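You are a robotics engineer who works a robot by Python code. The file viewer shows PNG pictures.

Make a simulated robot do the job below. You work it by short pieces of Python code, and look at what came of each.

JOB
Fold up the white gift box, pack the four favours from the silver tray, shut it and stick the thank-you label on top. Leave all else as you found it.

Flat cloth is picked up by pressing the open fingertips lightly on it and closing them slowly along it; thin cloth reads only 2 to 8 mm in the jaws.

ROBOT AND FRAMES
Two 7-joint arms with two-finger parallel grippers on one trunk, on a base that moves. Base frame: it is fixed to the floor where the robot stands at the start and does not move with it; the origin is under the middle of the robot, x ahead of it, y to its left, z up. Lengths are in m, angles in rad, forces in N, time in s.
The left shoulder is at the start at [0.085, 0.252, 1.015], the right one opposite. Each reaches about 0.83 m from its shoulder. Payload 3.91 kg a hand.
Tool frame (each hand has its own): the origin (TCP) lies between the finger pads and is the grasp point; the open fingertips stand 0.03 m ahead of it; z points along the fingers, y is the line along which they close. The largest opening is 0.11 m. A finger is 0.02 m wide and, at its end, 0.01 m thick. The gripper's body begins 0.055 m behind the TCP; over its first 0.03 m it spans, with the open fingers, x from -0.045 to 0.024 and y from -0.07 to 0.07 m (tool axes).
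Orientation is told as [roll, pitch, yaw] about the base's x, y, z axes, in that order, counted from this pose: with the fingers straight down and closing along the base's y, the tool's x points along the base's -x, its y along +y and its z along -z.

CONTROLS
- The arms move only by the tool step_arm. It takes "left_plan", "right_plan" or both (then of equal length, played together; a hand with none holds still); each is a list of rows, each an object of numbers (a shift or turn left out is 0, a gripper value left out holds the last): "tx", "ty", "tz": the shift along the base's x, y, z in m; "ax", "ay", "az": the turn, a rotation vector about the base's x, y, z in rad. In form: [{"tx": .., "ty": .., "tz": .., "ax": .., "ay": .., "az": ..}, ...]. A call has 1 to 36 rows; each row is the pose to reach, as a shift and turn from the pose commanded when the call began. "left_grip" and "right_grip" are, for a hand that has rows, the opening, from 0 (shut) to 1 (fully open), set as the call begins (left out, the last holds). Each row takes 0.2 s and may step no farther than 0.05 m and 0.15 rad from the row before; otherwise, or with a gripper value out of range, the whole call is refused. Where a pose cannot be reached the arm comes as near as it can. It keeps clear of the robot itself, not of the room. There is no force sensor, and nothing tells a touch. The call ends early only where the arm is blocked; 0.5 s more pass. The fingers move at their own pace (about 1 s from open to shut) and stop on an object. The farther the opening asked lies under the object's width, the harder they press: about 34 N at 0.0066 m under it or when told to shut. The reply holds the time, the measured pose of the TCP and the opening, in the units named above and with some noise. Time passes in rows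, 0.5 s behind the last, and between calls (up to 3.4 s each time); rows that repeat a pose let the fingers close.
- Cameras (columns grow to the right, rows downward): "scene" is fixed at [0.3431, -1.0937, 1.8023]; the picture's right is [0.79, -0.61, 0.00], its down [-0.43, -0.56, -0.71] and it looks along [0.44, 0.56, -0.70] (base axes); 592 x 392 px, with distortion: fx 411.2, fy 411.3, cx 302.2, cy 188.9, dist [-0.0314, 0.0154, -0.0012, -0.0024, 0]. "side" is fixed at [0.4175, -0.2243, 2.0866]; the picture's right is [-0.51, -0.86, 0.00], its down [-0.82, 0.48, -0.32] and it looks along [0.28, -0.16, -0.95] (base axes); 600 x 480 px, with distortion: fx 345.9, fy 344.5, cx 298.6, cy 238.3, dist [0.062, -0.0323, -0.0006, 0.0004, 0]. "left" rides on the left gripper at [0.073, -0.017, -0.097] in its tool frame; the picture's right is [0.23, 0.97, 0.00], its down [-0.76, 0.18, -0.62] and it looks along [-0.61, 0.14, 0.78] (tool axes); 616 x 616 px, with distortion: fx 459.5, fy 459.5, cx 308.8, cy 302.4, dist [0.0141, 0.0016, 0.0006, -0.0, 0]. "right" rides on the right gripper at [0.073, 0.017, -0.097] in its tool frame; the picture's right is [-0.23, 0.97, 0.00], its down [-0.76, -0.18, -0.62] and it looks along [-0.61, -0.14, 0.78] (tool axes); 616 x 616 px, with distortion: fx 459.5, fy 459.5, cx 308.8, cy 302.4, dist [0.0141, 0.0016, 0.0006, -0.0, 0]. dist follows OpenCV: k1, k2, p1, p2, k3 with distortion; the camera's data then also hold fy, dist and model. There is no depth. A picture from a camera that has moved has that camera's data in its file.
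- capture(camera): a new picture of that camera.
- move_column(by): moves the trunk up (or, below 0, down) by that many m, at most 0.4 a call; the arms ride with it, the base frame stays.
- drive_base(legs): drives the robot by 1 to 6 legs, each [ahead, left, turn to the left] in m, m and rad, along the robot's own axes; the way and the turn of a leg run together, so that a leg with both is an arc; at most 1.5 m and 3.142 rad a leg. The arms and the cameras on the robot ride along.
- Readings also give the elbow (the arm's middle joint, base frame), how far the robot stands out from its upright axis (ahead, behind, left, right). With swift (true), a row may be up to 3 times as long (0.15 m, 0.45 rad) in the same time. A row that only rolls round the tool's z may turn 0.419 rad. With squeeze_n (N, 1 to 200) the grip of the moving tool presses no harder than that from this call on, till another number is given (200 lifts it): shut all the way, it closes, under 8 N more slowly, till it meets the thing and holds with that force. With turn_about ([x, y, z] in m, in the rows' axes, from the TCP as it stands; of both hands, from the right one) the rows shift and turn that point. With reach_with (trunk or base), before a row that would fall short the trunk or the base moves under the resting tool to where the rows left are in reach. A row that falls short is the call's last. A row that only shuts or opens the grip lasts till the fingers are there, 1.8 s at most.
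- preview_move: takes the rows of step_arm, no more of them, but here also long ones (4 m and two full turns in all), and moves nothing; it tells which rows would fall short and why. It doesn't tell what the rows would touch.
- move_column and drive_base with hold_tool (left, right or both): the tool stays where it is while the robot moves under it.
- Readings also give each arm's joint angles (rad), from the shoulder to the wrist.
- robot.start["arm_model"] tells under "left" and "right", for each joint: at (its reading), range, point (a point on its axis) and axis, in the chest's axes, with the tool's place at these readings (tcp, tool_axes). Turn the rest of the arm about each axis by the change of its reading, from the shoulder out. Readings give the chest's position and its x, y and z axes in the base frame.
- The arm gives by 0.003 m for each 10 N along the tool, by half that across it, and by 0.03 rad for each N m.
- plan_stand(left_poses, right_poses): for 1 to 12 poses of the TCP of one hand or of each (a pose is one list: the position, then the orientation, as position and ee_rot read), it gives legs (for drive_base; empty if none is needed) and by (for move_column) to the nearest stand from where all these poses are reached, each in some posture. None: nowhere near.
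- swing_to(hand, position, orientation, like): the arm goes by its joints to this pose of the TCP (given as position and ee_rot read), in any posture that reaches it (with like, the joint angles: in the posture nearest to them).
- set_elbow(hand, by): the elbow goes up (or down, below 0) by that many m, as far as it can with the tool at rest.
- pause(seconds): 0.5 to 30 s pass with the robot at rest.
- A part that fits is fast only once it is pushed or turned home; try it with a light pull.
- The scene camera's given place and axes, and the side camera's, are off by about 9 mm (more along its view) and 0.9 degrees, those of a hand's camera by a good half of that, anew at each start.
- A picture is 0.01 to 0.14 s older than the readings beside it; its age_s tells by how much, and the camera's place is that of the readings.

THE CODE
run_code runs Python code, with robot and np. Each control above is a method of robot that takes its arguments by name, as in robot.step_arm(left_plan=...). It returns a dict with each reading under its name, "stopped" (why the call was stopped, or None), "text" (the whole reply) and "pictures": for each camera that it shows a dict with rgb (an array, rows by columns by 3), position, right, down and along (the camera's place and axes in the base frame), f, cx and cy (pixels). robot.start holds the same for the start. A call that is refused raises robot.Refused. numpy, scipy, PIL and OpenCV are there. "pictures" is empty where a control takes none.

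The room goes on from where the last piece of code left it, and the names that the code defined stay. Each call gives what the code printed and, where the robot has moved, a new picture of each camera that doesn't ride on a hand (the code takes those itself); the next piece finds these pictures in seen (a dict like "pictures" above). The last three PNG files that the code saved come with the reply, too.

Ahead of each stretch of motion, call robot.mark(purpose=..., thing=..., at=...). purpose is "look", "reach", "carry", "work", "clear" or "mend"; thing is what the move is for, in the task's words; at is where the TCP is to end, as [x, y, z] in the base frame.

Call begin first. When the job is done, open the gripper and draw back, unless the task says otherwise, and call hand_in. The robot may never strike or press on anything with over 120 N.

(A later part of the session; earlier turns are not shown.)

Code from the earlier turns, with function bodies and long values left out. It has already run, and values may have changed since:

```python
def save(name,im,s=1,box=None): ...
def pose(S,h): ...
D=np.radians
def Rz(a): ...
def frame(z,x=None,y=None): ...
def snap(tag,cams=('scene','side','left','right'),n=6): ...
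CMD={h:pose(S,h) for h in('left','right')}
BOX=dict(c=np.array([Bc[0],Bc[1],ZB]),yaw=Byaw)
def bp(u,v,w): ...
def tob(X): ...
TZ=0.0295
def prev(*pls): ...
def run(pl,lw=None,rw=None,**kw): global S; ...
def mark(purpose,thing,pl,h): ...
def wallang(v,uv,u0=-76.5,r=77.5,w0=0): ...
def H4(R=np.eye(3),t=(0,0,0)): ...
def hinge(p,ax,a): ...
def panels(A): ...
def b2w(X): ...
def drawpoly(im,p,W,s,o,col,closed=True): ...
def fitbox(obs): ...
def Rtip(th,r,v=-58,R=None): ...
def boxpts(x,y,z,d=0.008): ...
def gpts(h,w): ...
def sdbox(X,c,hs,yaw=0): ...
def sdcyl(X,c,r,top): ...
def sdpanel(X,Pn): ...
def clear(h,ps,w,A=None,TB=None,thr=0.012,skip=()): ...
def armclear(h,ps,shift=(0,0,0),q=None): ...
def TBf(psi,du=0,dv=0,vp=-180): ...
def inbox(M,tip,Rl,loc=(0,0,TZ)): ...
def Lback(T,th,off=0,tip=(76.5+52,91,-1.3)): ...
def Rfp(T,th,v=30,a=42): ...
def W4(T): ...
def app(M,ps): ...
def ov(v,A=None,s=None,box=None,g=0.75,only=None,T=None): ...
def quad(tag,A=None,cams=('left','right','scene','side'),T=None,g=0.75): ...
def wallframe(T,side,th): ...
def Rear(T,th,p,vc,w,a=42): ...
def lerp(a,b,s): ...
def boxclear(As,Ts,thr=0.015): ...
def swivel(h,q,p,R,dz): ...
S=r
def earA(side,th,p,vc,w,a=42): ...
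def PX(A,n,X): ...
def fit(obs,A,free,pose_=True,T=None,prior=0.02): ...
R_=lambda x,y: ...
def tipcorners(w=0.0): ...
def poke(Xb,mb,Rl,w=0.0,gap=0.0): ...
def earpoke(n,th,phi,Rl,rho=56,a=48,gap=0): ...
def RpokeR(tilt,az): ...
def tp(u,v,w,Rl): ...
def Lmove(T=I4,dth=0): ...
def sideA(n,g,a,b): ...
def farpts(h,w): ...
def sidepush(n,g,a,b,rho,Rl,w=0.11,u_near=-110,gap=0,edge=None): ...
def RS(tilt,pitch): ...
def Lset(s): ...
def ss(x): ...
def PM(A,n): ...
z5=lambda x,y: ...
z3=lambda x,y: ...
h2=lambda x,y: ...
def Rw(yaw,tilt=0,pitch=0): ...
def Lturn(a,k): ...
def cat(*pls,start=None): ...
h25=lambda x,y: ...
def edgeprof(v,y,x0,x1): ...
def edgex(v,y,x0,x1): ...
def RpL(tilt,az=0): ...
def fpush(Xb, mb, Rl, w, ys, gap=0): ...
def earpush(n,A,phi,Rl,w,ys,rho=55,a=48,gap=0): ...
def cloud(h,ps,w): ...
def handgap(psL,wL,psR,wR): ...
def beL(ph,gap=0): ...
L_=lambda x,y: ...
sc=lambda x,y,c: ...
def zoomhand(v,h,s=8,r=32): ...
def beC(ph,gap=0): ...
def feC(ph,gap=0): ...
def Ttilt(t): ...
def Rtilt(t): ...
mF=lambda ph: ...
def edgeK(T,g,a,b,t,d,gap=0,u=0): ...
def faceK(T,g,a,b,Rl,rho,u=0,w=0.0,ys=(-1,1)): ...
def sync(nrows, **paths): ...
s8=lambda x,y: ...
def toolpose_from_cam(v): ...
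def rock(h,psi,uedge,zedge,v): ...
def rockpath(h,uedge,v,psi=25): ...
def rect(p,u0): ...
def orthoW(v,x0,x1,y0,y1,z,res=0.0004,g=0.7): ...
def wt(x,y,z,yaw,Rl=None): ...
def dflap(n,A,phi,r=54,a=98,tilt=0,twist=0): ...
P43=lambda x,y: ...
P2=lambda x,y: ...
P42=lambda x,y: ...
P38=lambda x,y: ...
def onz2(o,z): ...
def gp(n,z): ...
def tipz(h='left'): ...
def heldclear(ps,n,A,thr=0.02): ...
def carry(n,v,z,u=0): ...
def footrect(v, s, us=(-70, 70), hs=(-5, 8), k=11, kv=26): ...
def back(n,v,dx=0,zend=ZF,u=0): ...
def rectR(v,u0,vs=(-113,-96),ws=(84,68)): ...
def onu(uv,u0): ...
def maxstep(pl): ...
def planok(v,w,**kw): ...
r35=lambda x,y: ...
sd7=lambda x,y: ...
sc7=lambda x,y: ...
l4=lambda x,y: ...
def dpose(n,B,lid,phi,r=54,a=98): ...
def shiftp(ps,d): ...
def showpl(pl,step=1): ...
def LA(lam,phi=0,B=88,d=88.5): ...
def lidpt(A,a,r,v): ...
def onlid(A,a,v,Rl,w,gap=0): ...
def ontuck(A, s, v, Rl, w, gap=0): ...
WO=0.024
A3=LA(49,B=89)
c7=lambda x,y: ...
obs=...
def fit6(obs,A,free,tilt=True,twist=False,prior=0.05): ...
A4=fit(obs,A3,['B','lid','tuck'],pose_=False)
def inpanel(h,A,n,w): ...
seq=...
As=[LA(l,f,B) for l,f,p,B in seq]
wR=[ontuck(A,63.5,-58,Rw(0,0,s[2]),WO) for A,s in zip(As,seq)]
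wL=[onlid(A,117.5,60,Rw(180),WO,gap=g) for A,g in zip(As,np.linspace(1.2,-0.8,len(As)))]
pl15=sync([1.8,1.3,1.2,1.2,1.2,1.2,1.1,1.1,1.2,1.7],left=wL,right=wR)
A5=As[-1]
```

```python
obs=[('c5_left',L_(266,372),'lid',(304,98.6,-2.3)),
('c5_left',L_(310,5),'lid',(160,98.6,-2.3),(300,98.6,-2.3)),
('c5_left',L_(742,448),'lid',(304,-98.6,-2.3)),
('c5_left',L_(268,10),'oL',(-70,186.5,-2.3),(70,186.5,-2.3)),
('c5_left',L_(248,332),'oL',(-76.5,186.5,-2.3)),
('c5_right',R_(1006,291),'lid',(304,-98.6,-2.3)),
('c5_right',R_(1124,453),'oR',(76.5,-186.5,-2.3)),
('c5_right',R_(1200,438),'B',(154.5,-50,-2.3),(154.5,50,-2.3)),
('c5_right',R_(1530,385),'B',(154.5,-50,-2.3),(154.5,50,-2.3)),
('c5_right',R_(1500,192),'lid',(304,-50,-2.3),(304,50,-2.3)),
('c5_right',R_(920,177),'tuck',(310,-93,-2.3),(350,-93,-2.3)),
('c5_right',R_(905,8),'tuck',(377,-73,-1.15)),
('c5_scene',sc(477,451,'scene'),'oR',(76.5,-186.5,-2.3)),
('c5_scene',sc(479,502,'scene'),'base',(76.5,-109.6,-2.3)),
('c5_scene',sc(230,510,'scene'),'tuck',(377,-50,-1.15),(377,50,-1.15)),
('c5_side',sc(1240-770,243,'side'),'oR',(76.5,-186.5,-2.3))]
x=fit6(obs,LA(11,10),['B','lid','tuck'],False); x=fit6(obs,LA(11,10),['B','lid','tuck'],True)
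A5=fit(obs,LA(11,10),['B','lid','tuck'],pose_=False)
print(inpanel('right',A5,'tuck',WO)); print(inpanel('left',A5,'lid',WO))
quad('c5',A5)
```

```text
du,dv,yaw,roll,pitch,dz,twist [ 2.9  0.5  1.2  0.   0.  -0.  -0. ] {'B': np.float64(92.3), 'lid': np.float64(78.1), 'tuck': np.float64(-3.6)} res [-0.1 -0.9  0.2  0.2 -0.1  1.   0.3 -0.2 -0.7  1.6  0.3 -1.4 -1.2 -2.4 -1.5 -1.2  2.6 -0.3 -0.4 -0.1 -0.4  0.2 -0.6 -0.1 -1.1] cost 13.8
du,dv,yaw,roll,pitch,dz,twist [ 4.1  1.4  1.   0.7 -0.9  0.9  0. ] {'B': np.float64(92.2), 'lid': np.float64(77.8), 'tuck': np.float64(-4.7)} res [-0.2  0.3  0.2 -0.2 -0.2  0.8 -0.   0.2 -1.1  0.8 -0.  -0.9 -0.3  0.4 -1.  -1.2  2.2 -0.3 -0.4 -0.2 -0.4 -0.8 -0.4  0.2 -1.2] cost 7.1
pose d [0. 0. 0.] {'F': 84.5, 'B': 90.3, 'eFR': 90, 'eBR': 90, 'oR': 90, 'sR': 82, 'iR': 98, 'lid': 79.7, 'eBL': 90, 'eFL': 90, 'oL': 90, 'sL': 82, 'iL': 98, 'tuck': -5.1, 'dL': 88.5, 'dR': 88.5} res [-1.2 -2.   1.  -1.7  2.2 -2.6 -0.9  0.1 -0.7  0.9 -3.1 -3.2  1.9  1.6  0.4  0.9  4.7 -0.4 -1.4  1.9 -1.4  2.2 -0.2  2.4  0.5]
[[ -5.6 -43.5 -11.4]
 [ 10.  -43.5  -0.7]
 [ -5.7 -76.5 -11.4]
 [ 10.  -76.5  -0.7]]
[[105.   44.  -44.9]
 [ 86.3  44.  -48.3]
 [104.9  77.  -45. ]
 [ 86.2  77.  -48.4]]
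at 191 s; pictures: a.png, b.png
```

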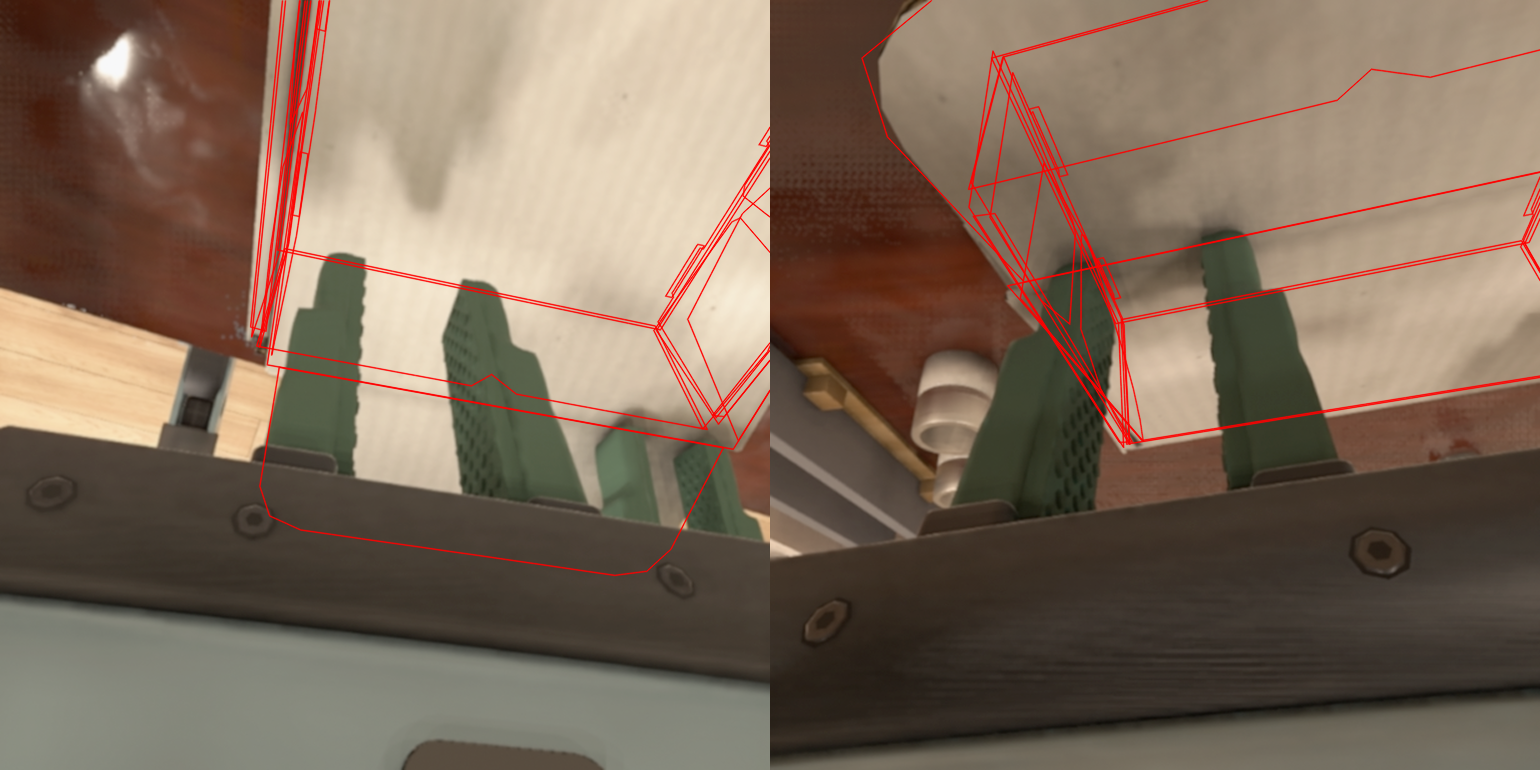

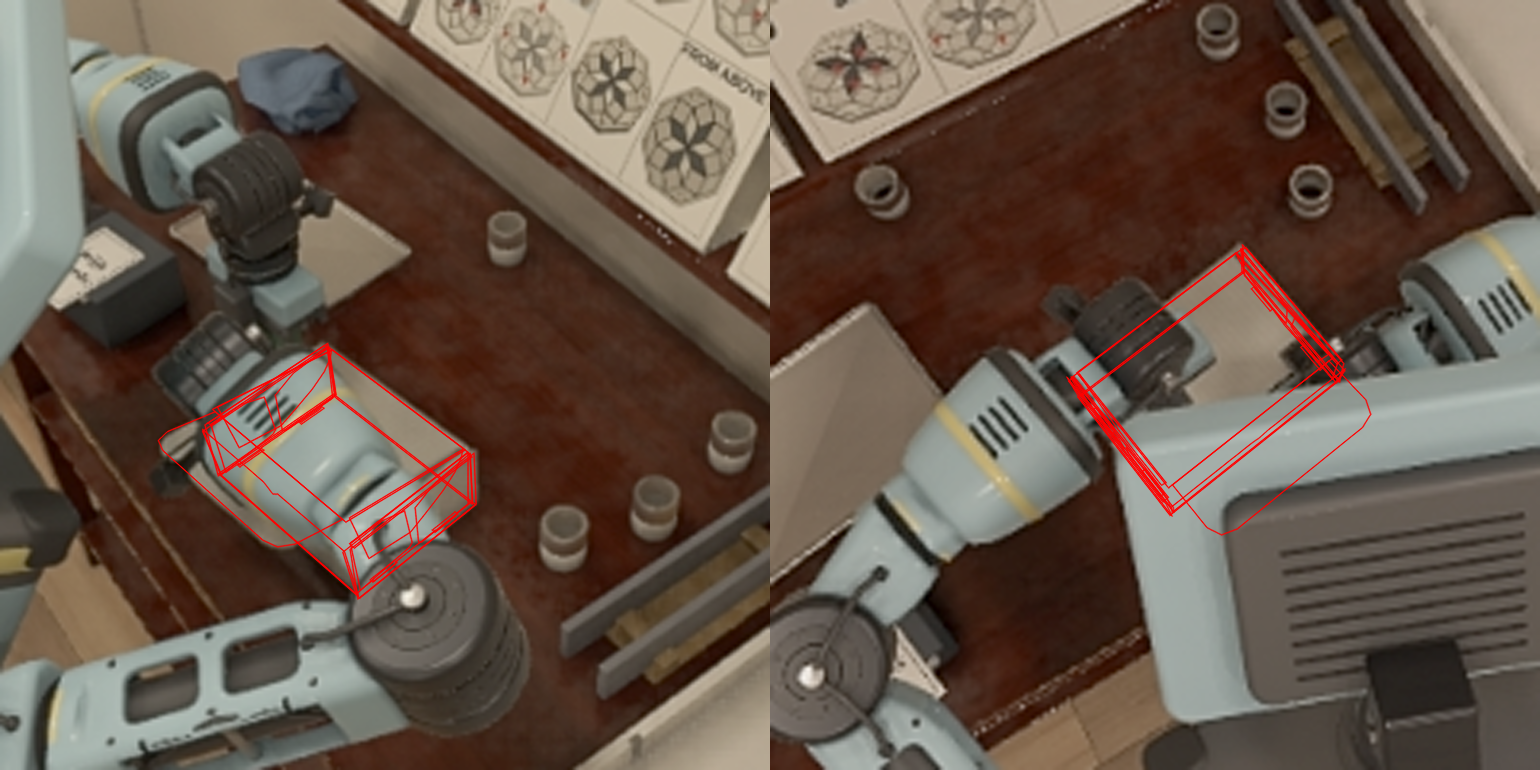

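```python
BOX['c']=bp(2.6,0.5,0); BOX['yaw']+=1.0
A5=fit(obs,LA(11,0),['B','lid','tuck'],pose_=False)
WL=0.085
def RL2(p,tau=66):
    z=np.cos(D(tau))*np.array([-np.sin(D(p)),0,-np.cos(D(p))])+np.sin(D(tau))*np.array([0,-1.,0]); y=np.array([np.cos(D(p)),0,-np.sin(D(p))])
    Rl=frame(z,y=y)
    return Rl if Rl[2,0]>0 else frame(z,y=-y)
def brace(p,ub=79.5,zb=66,vb=42,tau=66):
    Rl=RL2(p,tau); s=np.sign(Rl[0,1]); c=Rl@np.array([-9.5,s*WL*500,-1.5])
    return tp(*(np.array([ub,vb,zb])-c),Rl)
def frontlam(ps,O=(76.5,76)):
    p,R=ps; s=np.sign((Rz(-BOX['yaw'])@R)[0,1]); X=tob(np.array([[x,-s*(WL/2+y),TZ-0.0015] for x in(-.0095,.0095) for y in(0,.008)])@R.T+p)
    d=X[:,[0,2]]-O; r=np.hypot(*d.T); l=np.degrees(np.arctan2(d[:,1],-d[:,0])-1.15/r); i=l.argmin(); return l[i].round(1),X[i].round(1)
for p in(6,10,17,25,30,42,44): print(p,frontlam(brace(p)),RL2(p)[:,0].round(2),RL2(p)[:,2].round(2))
hold=brace(18.5)
pl16=planok(0.03,0.12,left=[shiftp(brace(22,ub=92,zb=96),(0,0,0)) if False else brace(22,ub=90,zb=100,vb=55,tau=52),brace(20,ub=83,zb=76,vb=44,tau=64),hold])
showpl(pl16,2)
clear('left',pl16['left'],WL,A5,thr=0.02); 
rot=[brace(p) for p in(25,32,38,43,38,30,22,14,6)]
clear('left',rot,WL,None,thr=0.04); armclear('left',pl16['left']+rot)
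handgap(pl16['left'],WL,[CMD['right']],WO)
prev(pl16,{'left':rot})
```

```text
pose d [0. 0. 0.] {'F': 84.5, 'B': 92.3, 'eFR': 90, 'eBR': 90, 'oR': 90, 'sR': 82, 'iR': 98, 'lid': 78.0, 'eBL': 90, 'eFL': 90, 'oL': 90, 'sL': 82, 'iL': 98, 'tuck': -4.2, 'dL': 88.5, 'dR': 88.5} res [-0.4 -0.9 -0.2 -0.4  0.4 -1.3  0.  -0.3 -0.7  1.3 -0.1 -1.7  1.5  2.3  1.4  1.4  3.4 -0.5 -0.4  0.2 -0.5  0.4  0.4  0.2 -0.6]
6 (np.float64(-1.6), array([-5. , 42. , 74.9])) [ 0.1  -0.41  0.91] [-0.04 -0.91 -0.4 ]
10 (np.float64(2.6), array([-4.2, 42. , 80.8])) [ 0.16 -0.41  0.9 ] [-0.07 -0.91 -0.4 ]
17 (np.float64(9.9), array([-1.8, 42. , 90.9])) [ 0.27 -0.41  0.87] [-0.12 -0.91 -0.39]
25 (np.float64(18.5), array([  2.5,  42. , 101.9])) [ 0.39 -0.41  0.83] [-0.17 -0.91 -0.37]
30 (np.float64(23.9), array([  5.9,  42. , 108.5])) [ 0.46 -0.41  0.79] [-0.2  -0.91 -0.35]
42 (np.float64(37.1), array([ 16.3,  42. , 122.9])) [ 0.61 -0.41  0.68] [-0.27 -0.91 -0.3 ]
44 (np.float64(39.3), array([ 18.4,  42. , 125. ])) [ 0.63 -0.41  0.66] [-0.28 -0.91 -0.29]
left
   0 tcp [ -8.  60. 166.] tip [ -8.  59. 137.] x [ 1.   -0.07  0.02] z [ 0.02 -0.04 -1.  ]
   2 tcp [ -1.  61. 164.] tip [ -0.  57. 134.] x [ 0.98 -0.19  0.07] z [ 0.05 -0.14 -0.99]
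   4 tcp [  7.  63. 160.] tip [  9.  55. 132.] x [ 0.93 -0.33  0.15] z [ 0.06 -0.27 -0.96]
   6 tcp [ 18.  64. 156.] tip [ 20.  52. 129.] x [ 0.85 -0.46  0.26] z [ 0.05 -0.41 -0.91]
   8 tcp [ 30.  66. 151.] tip [ 30.  50. 126.] x [ 0.72 -0.57  0.39] z [ 0.01 -0.55 -0.83]
   10 tcp [ 42.  68. 146.] tip [ 40.  48. 124.] x [ 0.56 -0.63  0.53] z [-0.06 -0.67 -0.74]
   12 tcp [ 52.  70. 142.] tip [ 48.  48. 123.] x [ 0.41 -0.64  0.65] z [-0.15 -0.75 -0.64]
   14 tcp [ 57.  70. 134.] tip [ 51.  46. 118.] x [ 0.31 -0.59  0.75] z [-0.21 -0.81 -0.55]
   16 tcp [ 51.  66. 112.] tip [46. 40. 99.] x [ 0.3  -0.46  0.83] z [-0.16 -0.89 -0.43]
   17 tcp [46. 64. 99.] tip [42. 37. 87.] x [ 0.29 -0.41  0.87] z [-0.13 -0.91 -0.39]
left close: f+-lid 4@17, f--B 7@17, f--lid 9@17, f--oL 16@17, f--iL 16@17, f--sL 17@17, f--dL 17@17, f--eBL 19@17, body-sL 20@17, body-oL 20@17
left close: 
left arm: {'disp': (12, 21), 'label': (13, 26)} maxerr 0.0000
    0 [ 2.48  0.34 -1.62  1.72 -1.3   1.53  1.46] el [0.6  0.03 1.11] wr [ 0.69 -0.26  1.12]
    5 [ 2.37  0.51 -1.54  1.83 -1.42  1.3   1.05] el [0.59 0.09 1.07] wr [ 0.7 -0.2  1.1]
    10 [ 2.11  0.66 -1.38  1.78 -1.29  1.05  0.22] el [0.57 0.13 1.  ] wr [ 0.74 -0.13  1.05]
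    15 [ 1.85  0.67 -1.2   1.66 -1.06  0.97 -0.46] el [0.56 0.13 0.93] wr [ 0.77 -0.09  0.98]
    20 [ 1.73  0.64 -1.14  1.57 -0.87  0.96 -0.44] el [0.55 0.13 0.9 ] wr [ 0.78 -0.08  0.93]
    26 [ 1.7   0.74 -1.19  1.83 -1.22  0.7  -0.63] el [0.53 0.15 0.9 ] wr [ 0.72 -0.09  0.93]
hand gap 27 ('body', 'body', 0)
rows [18, 9] -> every row is in reach
at 191 s; pictures: scene, side
```

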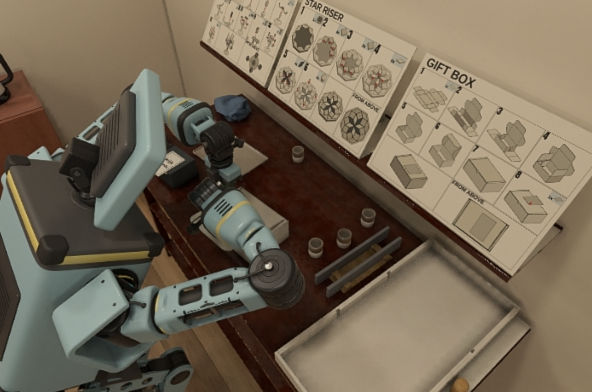

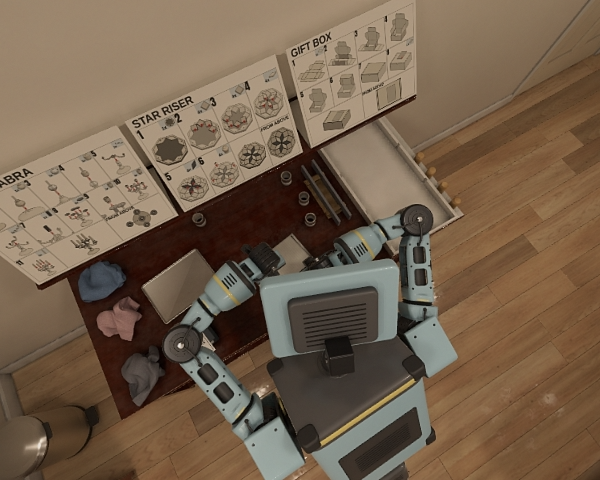

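```python
TAU=40
def brace(p,ub=79.5,zb=66,vb=46,tau=None):
    Rl=RL2(p,TAU if tau is None else tau); s=np.sign(Rl[0,1]); c=Rl@np.array([-9.5,s*WL*500,-1.5])
    return tp(*(np.array([ub,vb,zb])-c),Rl)
for p in(6,10,17,25,30,42,44): print(p,frontlam(brace(p)))
hold=brace(17.5,ub=79)
pl16=planok(0.035,0.135,left=[brace(18,ub=90,zb=96,vb=52,tau=33),brace(18,ub=83,zb=76,vb=47,tau=39),hold])
showpl(pl16,2)
clear('left',pl16['left'],WL,A5,thr=0.02); 
rot=[brace(p) for p in(25,32,38,42,38,30,22,14,6)]
clear('left',rot,WL,None,thr=0.04); armclear('left',pl16['left']+rot)
handgap(pl16['left'],WL,[CMD['right']],WO)
WR=0.044
def face(u,z,pitch,v=40):   # lower far edge of the right finger tips
    Rl=Rw(0,0,pitch); return tp(*(np.array([u,v,z])-Rl@np.array([-9.5,0,0])),Rl)
tR=[face(-131,125,0),face(-131,25,0),face(-115,46,2),face(-97,68,6),face(-85,80,9),face(-69,80.5,12)]
armclear('right',tR); handgap([brace(42)],WL,tR,WR)
pl17=planok(0.03,0.12,right=[face(-78,120,15,-52),face(-125,130,4,25),face(-131,120,0)])
prev(pl16,pl17,{'left':rot[:6],'right':tR})
prev(pl16,{'left':rot})
```

```text
6 (np.float64(-1.6), array([-5. , 46. , 74.9]))
10 (np.float64(2.6), array([-4.2, 46. , 80.8]))
17 (np.float64(9.9), array([-1.8, 46. , 90.9]))
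25 (np.float64(18.5), array([  2.5,  46. , 101.9]))
30 (np.float64(23.9), array([  5.9,  46. , 108.5]))
42 (np.float64(37.1), array([ 16.3,  46. , 122.9]))
44 (np.float64(39.3), array([ 18.4,  46. , 125. ]))
left
   0 tcp [ -8.  60. 166.] tip [ -8.  59. 137.] x [ 1.   -0.09  0.01] z [ 0.01 -0.03 -1.  ]
   2 tcp [ -1.  60. 163.] tip [ -0.  56. 134.] x [ 0.97 -0.23  0.04] z [ 0.02 -0.11 -0.99]
   4 tcp [  9.  60. 159.] tip [  9.  54. 130.] x [ 0.91 -0.41  0.1 ] z [ 0.02 -0.2  -0.98]
   6 tcp [ 20.  60. 153.] tip [ 20.  50. 125.] x [ 0.79 -0.59  0.18] z [-0.01 -0.31 -0.95]
   8 tcp [ 33.  59. 148.] tip [ 31.  47. 121.] x [ 0.61 -0.74  0.29] z [-0.07 -0.41 -0.91]
   10 tcp [ 44.  59. 143.] tip [ 40.  45. 117.] x [ 0.42 -0.82  0.39] z [-0.15 -0.49 -0.86]
   12 tcp [ 54.  59. 138.] tip [ 47.  44. 114.] x [ 0.25 -0.84  0.48] z [-0.22 -0.53 -0.82]
   14 tcp [ 53.  58. 121.] tip [45. 40. 98.] x [ 0.19 -0.8   0.57] z [-0.24 -0.6  -0.76]
   15 tcp [ 47.  57. 105.] tip [40. 38. 84.] x [ 0.19 -0.77  0.61] z [-0.23 -0.64 -0.73]
left close: f+-lid 2@15, f--B 6@15, f--lid 8@15
left close: 
left arm: {} maxerr 0.0000
    0 [ 2.48  0.33 -1.62  1.7  -1.29  1.54  1.44] el [0.6  0.03 1.11] wr [ 0.69 -0.27  1.12]
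    4 [ 2.4   0.42 -1.56  1.74 -1.35  1.43  1.06] el [0.6  0.06 1.08] wr [ 0.7  -0.23  1.11]
    9 [ 2.22  0.52 -1.43  1.66 -1.29  1.29  0.24] el [0.6  0.09 1.03] wr [ 0.75 -0.18  1.08]
    14 [ 2.04  0.53 -1.32  1.55 -1.18  1.25 -0.35] el [0.59 0.09 0.98] wr [ 0.78 -0.14  1.03]
    19 [ 1.97  0.42 -1.27  1.22 -0.89  1.45 -0.38] el [0.6  0.06 0.95] wr [ 0.85 -0.13  0.99]
    24 [ 2.02  0.61 -1.37  1.75 -1.38  1.05 -0.32] el [0.58 0.12 0.97] wr [ 0.74 -0.15  1.01]
hand gap 26 ('body', 'body', 0)
right arm: {} maxerr 0.0000
    0 [ 2.49  0.29 -1.55  2.07  1.88 -1.53  1.62] el [ 0.61 -0.62  1.11] wr [ 0.57 -0.31  1.11]
    1 [ 2.34  0.27 -1.73  2.12  1.64 -1.39  1.67] el [ 0.62 -0.61  1.06] wr [ 0.57 -0.31  1.01]
    2 [ 2.37  0.27 -1.7   2.09  1.66 -1.42  1.64] el [ 0.62 -0.62  1.07] wr [ 0.58 -0.31  1.03]
    3 [ 2.42  0.27 -1.68  2.07  1.65 -1.43  1.63] el [ 0.61 -0.62  1.09] wr [ 0.58 -0.31  1.05]
    4 [ 2.44  0.27 -1.67  2.07  1.62 -1.44  1.63] el [ 0.61 -0.62  1.1 ] wr [ 0.58 -0.31  1.06]
    5 [ 2.45  0.27 -1.68  2.05  1.57 -1.43  1.62] el [ 0.61 -0.62  1.1 ] wr [ 0.59 -0.31  1.06]
hand gap 70 ('f+', 'body', 5)
rows [16, 5, 6] -> every row is in reach
rows [16, 9] -> every row is in reach
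at 191 s; pictures: scene, side
```

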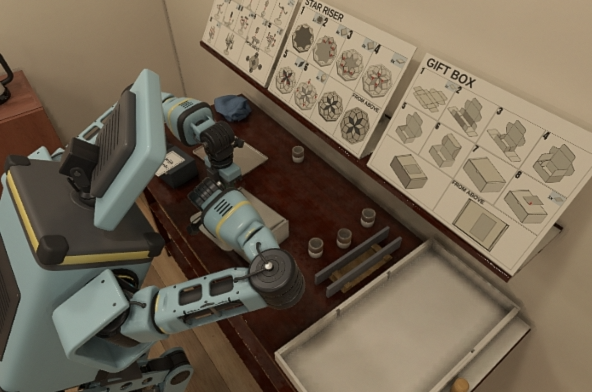

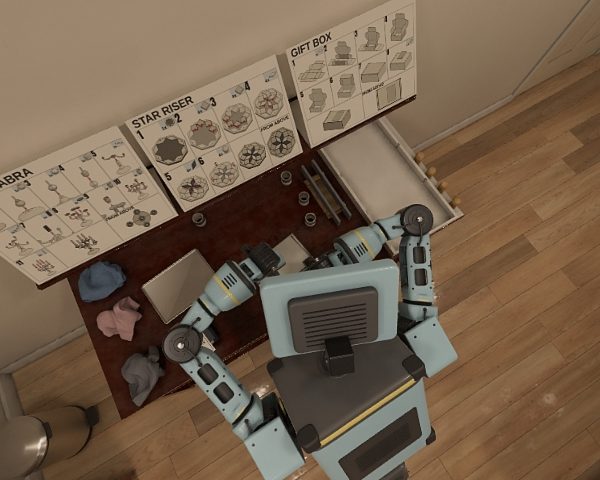

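```python
UB=77.8
hold=brace(17.3,ub=UB)
pl16=planok(0.035,0.135,left=[brace(18,ub=89,zb=96,vb=52,tau=33),brace(18,ub=82.5,zb=76,vb=47,tau=39),hold])
clear('left',pl16['left'],WL,A5,thr=0.02)
mark('mend','gift box: brace its back wall and lid for the tuck flap',pl16,'left')
run(pl16,lw=WL)
snap('c6'); quad('c6',A5)
```

```text
left close: f+-lid 1@15, f--B 5@15, f--lid 7@15
EXTRA ["left joints allow a turn about the tool's z of: [2.618, -4.189]"]
t 194.8 chest [ 0.2771 -0.3035  1.0262]
  left box [ 46.6  56.6 106.3] dev mm [1.2 0.1 1.4] rot [0.001 0.    0.003] w 0.0853 q [ 1.98  0.56 -1.31  1.6  -1.22  1.18 -0.35] el [0.59 0.1  0.97]
  right box [-83.7 -59.4 135.8] dev mm [-1.3 -2.6 -0.8] rot [-0.    -0.005  0.   ] w 0.0241 q [ 2.48  0.6  -1.66  2.26  1.48 -1.46  1.53] el [ 0.57 -0.72  1.1 ]
at 195 s; pictures: scene, side, a.png, b.png
```

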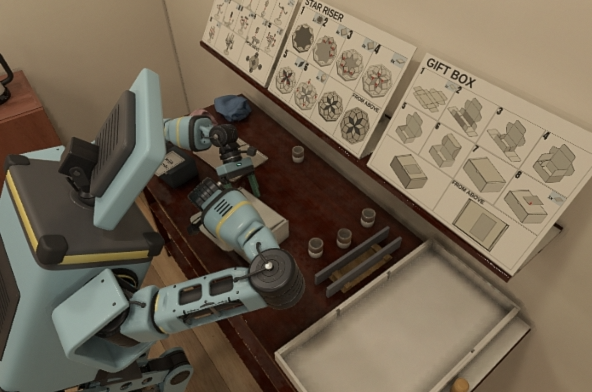

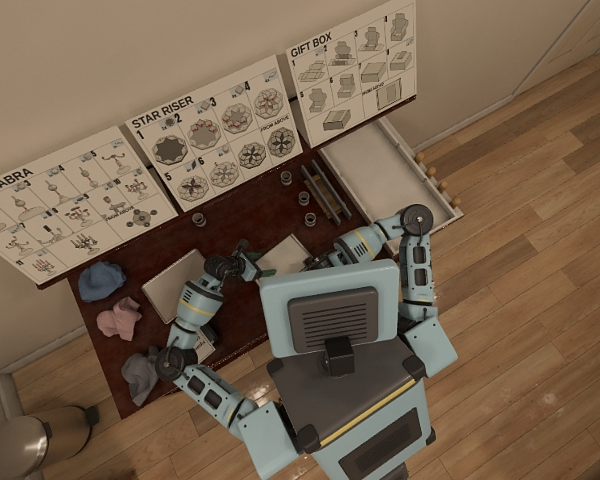

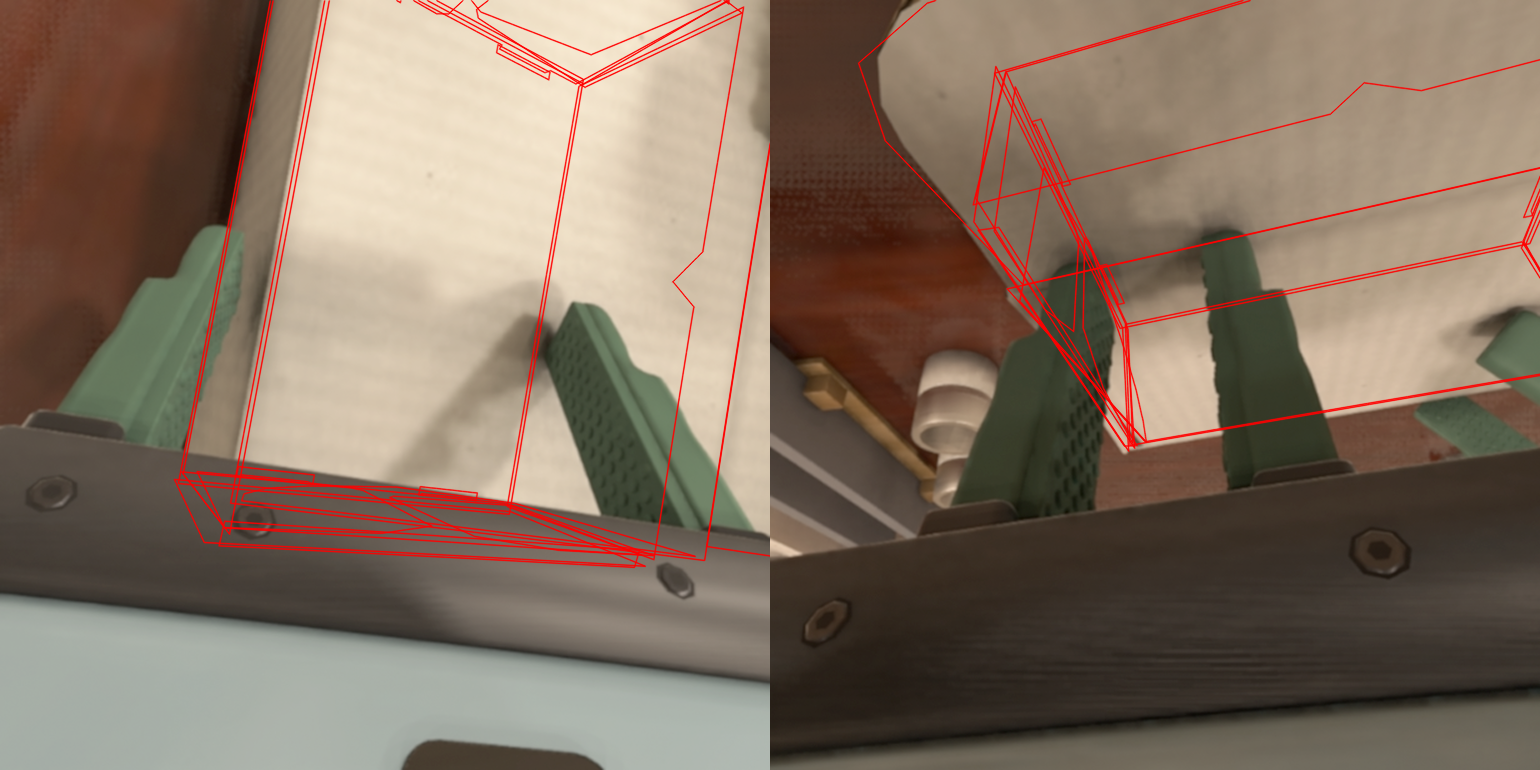

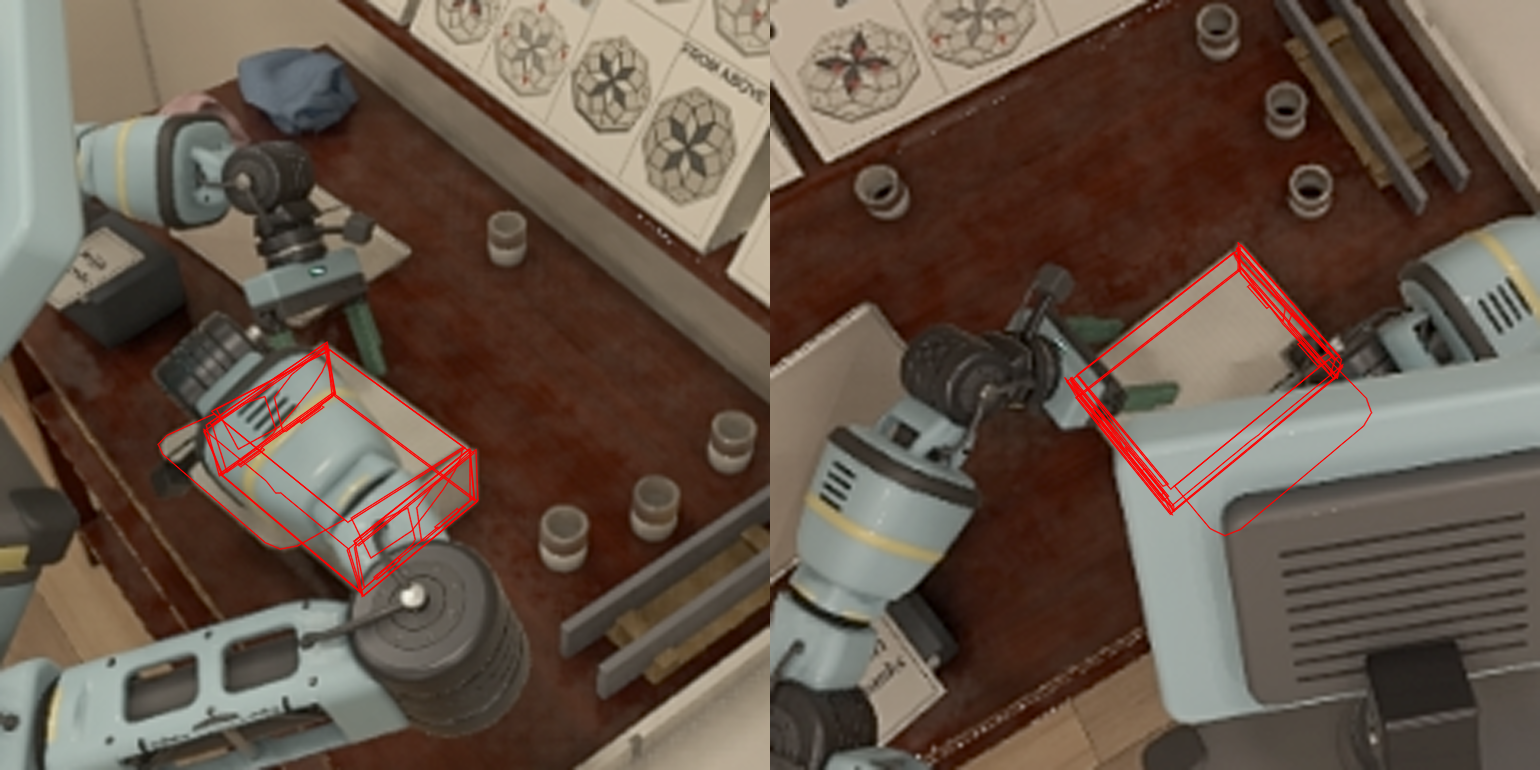

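```python
VR=42
p0,R_0=CMD['right']; print(tob(p0+R_0[:,2]*TZ))
pl17=planok(0.03,0.12,right=[face(-72,128,16,-52),face(-118,140,5,15),face(-131,131,0,VR)])
clear('right',pl17['right'][1:],WR,{**A5,'lid':76.5},thr=0.03); handgap([CMD['left']],WL,pl17['right'],WR)
mark('mend','free edge of the tuck flap',pl17,'right')
run(pl17,rw=WR)
snap('c7'); quad('c7',A5)
```

```text
[-72.4532 -57.2442 108.7242]
right close: f--tuck 7@3, f+-tuck 7@3
hand gap 82 ('f+', 'f+', 0)
EXTRA ["right joints allow a turn about the tool's z of: [1.571, -4.712]"]
t 196.3 chest [ 0.2764 -0.3041  1.0245]
  left box [ 46.4  56.1 106.2] dev mm [ 1.1 -0.4  1.3] rot [0.001 0.003 0.005] w 0.0853 q [ 1.99  0.56 -1.31  1.6  -1.21  1.18 -0.35] el [0.59 0.1  0.96]
  right box [-140.1   42.8  160.5] dev mm [0.3 0.9 0. ] rot [-0.003  0.002  0.002] w 0.044 q [ 2.5   0.28 -1.54  2.06  1.9  -1.53  1.61] el [ 0.61 -0.62  1.12]
at 196 s; pictures: scene, side, a.png, b.png
```

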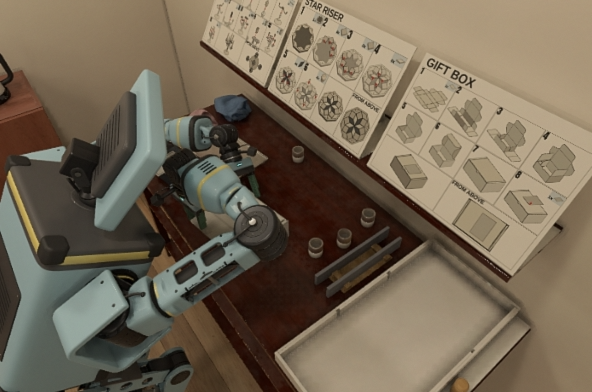

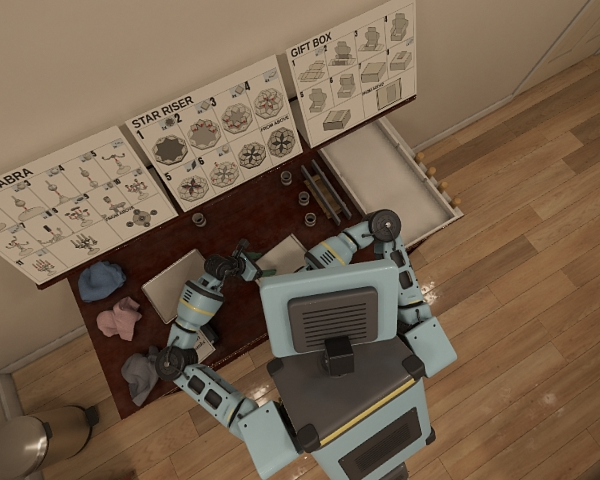

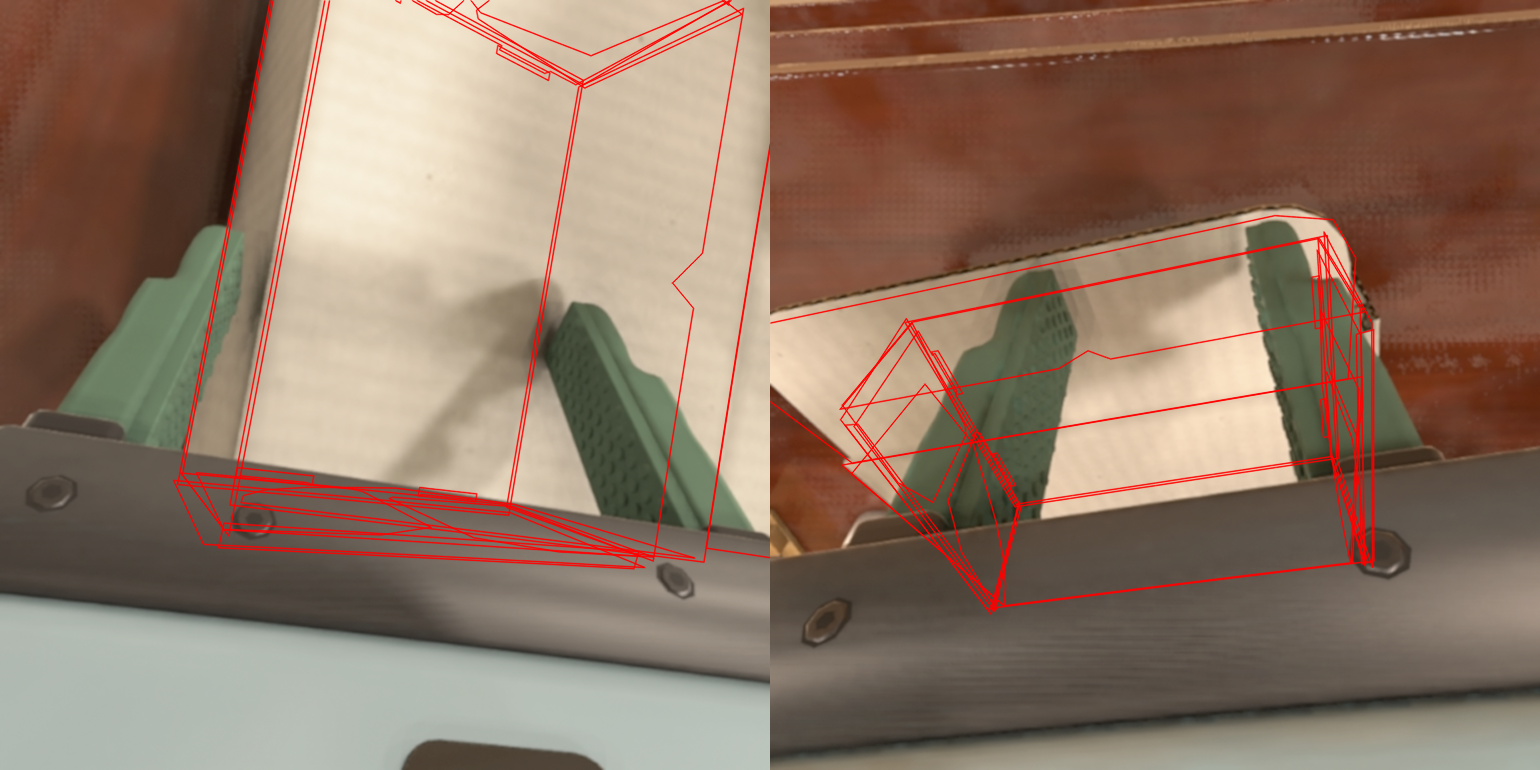

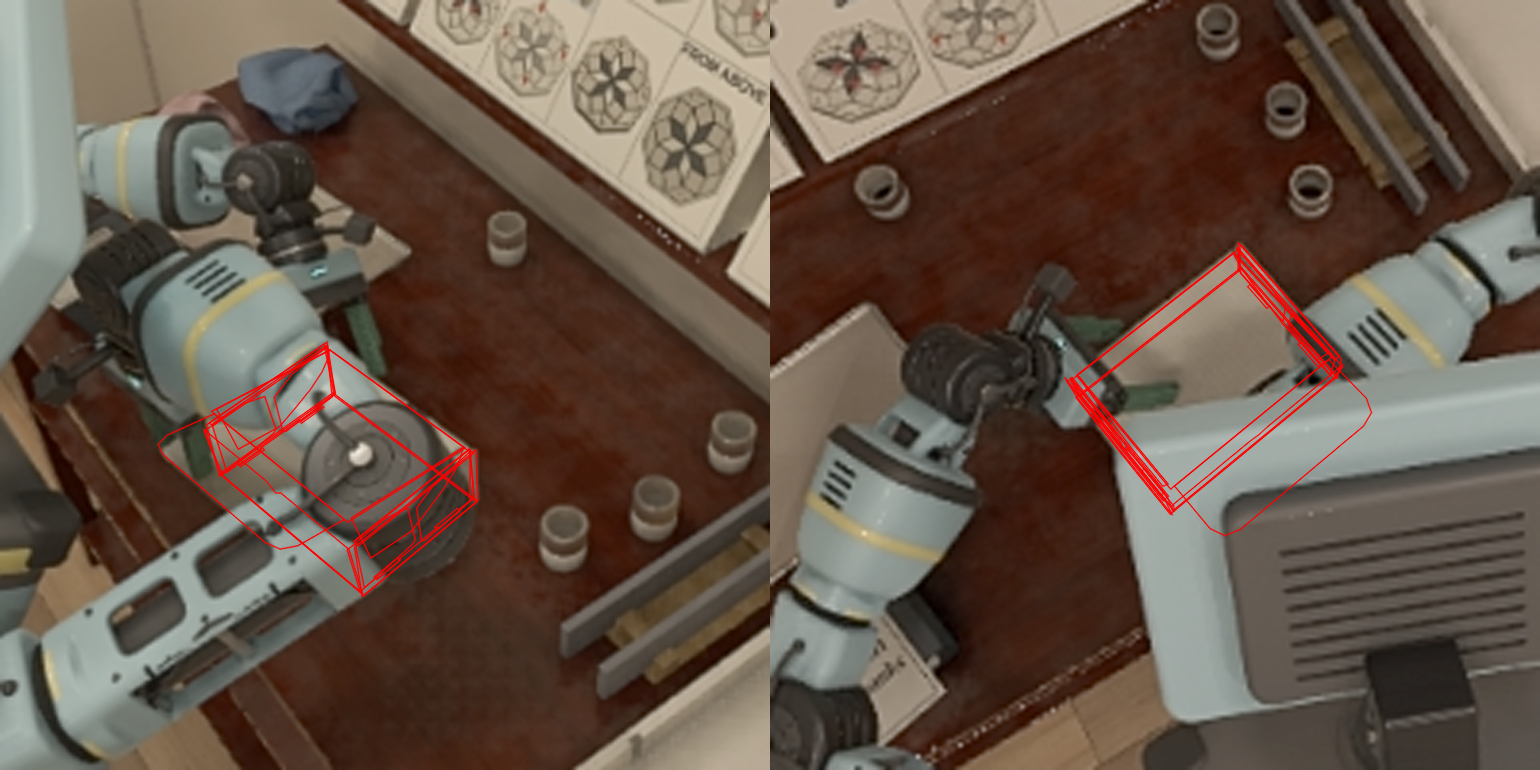

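```python
obs=[('c7_right',R_(900,280),'tuck',(377,-50,-1.15),(377,50,-1.15)),('c7_right',R_(1230,213),'tuck',(377,-50,-1.15),(377,50,-1.15)),
('c7_right',R_(1379,320),'lid',(304,98.6,-2.3)),('c7_left',L_(320,5),'B',(154.5,-50,-2.3),(154.5,50,-2.3)),('c7_left',L_(236,450),'B',(154.5,-50,-2.3),(154.5,50,-2.3)),
('c7_scene',sc(200,480,'scene'),'tuck',(377,-50,-1.15),(377,50,-1.15))]
A7=fit(obs,A5,['B','lid','tuck'],pose_=False)
print(inpanel('right',A7,'tuck',WR)); print(panels(A7)['tuck'][[0,3]].round(1))
a=ov('c7_right',None,box=(60,100,560,400),s=3); save('a.png',a)
```

```text
pose d [0. 0. 0.] {'F': 84.5, 'B': 93.8, 'eFR': 90, 'eBR': 90, 'oR': 90, 'sR': 82, 'iR': 98, 'lid': 84.5, 'eBL': 90, 'eFL': 90, 'oL': 90, 'sL': 82, 'iL': 98, 'tuck': -22.5, 'dL': 88.5, 'dR': 88.5} res [ -1.3  -0.1 -10.9   5.6   1.9   2.4   3.2]
[[ 69.2  69.3 -24.5]
 [ 86.6  69.2 -16.8]
 [ 69.2  16.3 -24.7]
 [ 86.5  16.2 -17. ]]
[[ -78.6  -93.    80.1]
 [-145.2  -73.   110. ]]
at 196 s; pictures: a.png
```

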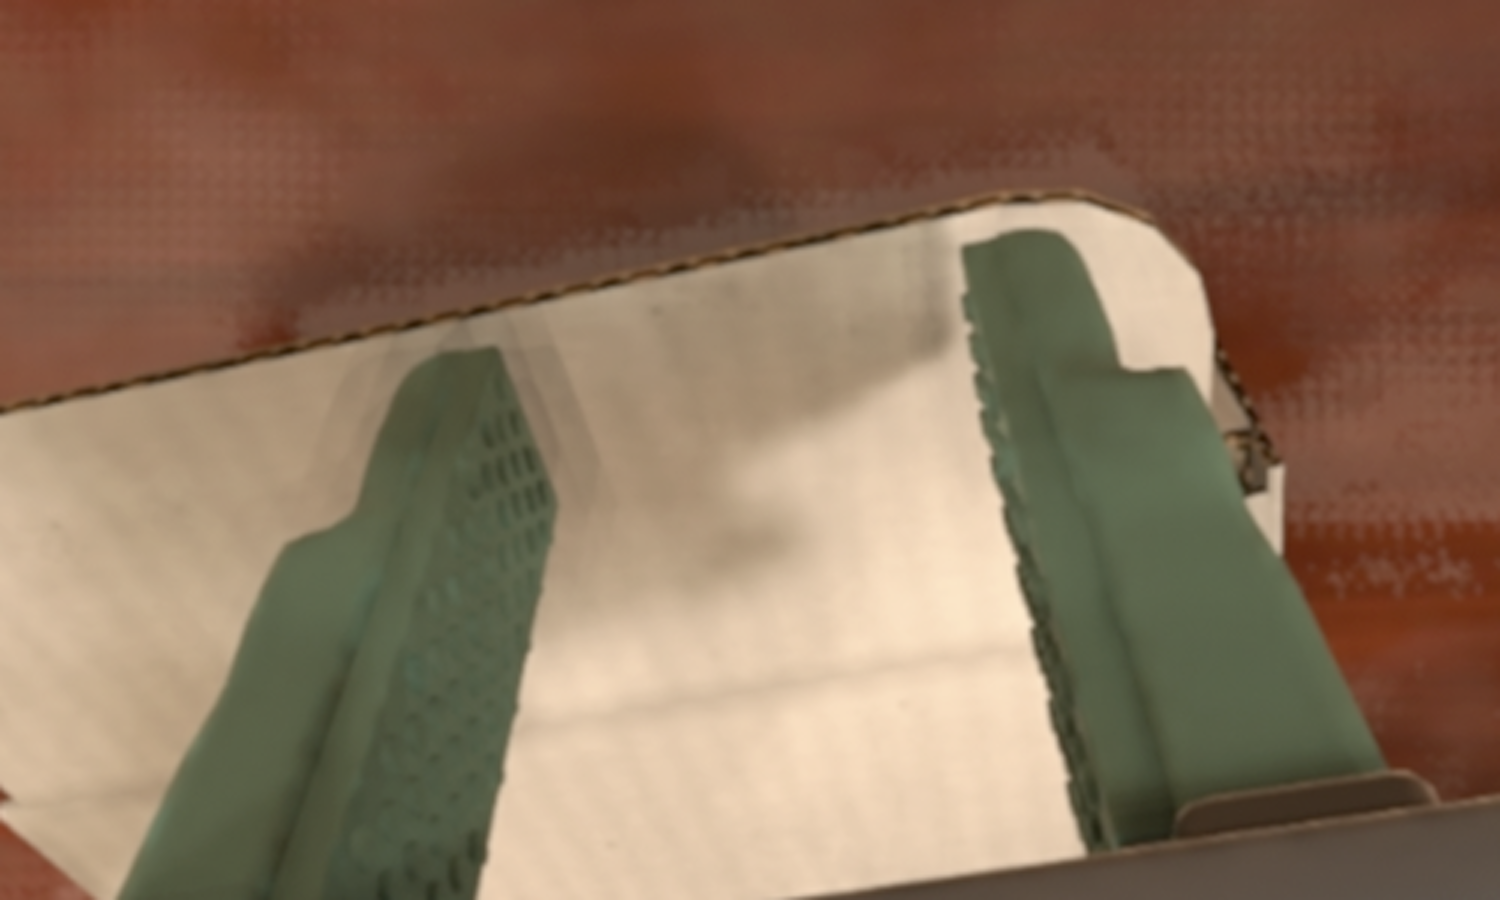

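```python
z3=lambda x,y: np.array([60+(x+.5)/3-.5,100+(y+.5)/3-.5])
obs=[('c7_right',z3(100,387),'tuck',(377,-50,-1.15),(377,50,-1.15)),('c7_right',z3(900,215),'tuck',(377,-50,-1.15),(377,50,-1.15)),
('c7_right',z3(-3,806),'lid',(304,-98.6,-2.3)),('c7_right',z3(600,720),'lid',(304,-50,-2.3),(304,50,-2.3)),('c7_right',z3(1000,654),'lid',(304,-50,-2.3),(304,50,-2.3)),
('c7_right',z3(1284,465),'oL',(-76.5,186.5,-2.3)),
('c7_left',L_(320,5),'B',(154.5,-50,-2.3),(154.5,50,-2.3)),('c7_left',L_(236,450),'B',(154.5,-50,-2.3),(154.5,50,-2.3)),
('c7_left',L_(270,5),'base',(77.6,-50,-1.5),(77.6,50,-1.5)),('c7_left',L_(190,440),'base',(77.6,-50,-1.5),(77.6,50,-1.5)),
('c7_scene',sc(200,480,'scene'),'tuck',(377,-50,-1.15),(377,50,-1.15))]
fit6(obs,A5,['B','lid','tuck'],False)
A7=fit(obs,A5,['B','lid','tuck'],pose_=False)
print(inpanel('right',A7,'tuck',WR)); print(panels(A7)['tuck'][[0,3]].round(1))
```

```text
du,dv,yaw,roll,pitch,dz,twist [-2.3  1.3 -0.1 -0.  -0.  -0.   0. ] {'B': np.float64(90.4), 'lid': np.float64(80.8), 'tuck': np.float64(-3.2)} res [ 1.3  1.3 -0.6  1.6 -1.  -1.1  0.8  0.2  0.4  0.5 -0.7  0.6 -4. ] cost 13.4
pose d [0. 0. 0.] {'F': 84.5, 'B': 91.9, 'eFR': 90, 'eBR': 90, 'oR': 90, 'sR': 82, 'iR': 98, 'lid': 79.5, 'eBL': 90, 'eFL': 90, 'oL': 90, 'sL': 82, 'iL': 98, 'tuck': -2.4, 'dL': 88.5, 'dR': 88.5} res [-0.6 -0.6 -1.5  1.9  1.3  1.6 -0.7  2.4 -0.9 -0.9 -1.6 -3.1  3.1]
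[[ 62.2  69.3 -21.1]
 [ 80.9  69.2 -17.6]
 [ 62.1  16.3 -21.3]
 [ 80.8  16.2 -17.7]]
[[ -74.1  -93.    98. ]
 [-145.8  -73.   112. ]]
at 196 s; pictures: none, as the robot has not moved
```

```python
UF=-133.5
wl=[brace(p,ub=UB,zb=65) for p in(21,28,35,40.5,42,42,42)]
wr=[face(UF,z,0,VR) for z in(121,100,78,59,44,33,27)]
pl18={'left':wl,'right':wr}; print(maxstep(pl18))
mark('mend','tuck flap: bend it down',pl18,'right')
run(pl18)
snap('c8'); quad('c8',LA(4,40,90))
```

```text
[(np.float64(0.006), np.float64(0.122)), (np.float64(0.022), np.float64(0.0))]
EXTRA ["left joints allow a turn about the tool's z of: [2.618, -4.014]", "right joints allow a turn about the tool's z of: [1.222, -4.538]"]
t 198.0 chest [ 0.2773 -0.303   1.027 ]
  left box [ 64.3  56.3 115. ] dev mm [-0.3 -0.4  1.1] rot [ 0.    -0.005  0.006] w 0.0854 q [ 1.96  0.42 -1.26  1.22 -0.9   1.44 -0.38] el [0.6  0.06 0.95]
  right box [-145.    41.9   56.8] dev mm [-1.9 -0.4  0.3] rot [-0.002  0.006  0.001] w 0.044 q [ 2.35  0.26 -1.74  2.13  1.65 -1.38  1.68] el [ 0.62 -0.61  1.06]
at 198 s; pictures: scene, side, a.png, b.png
```

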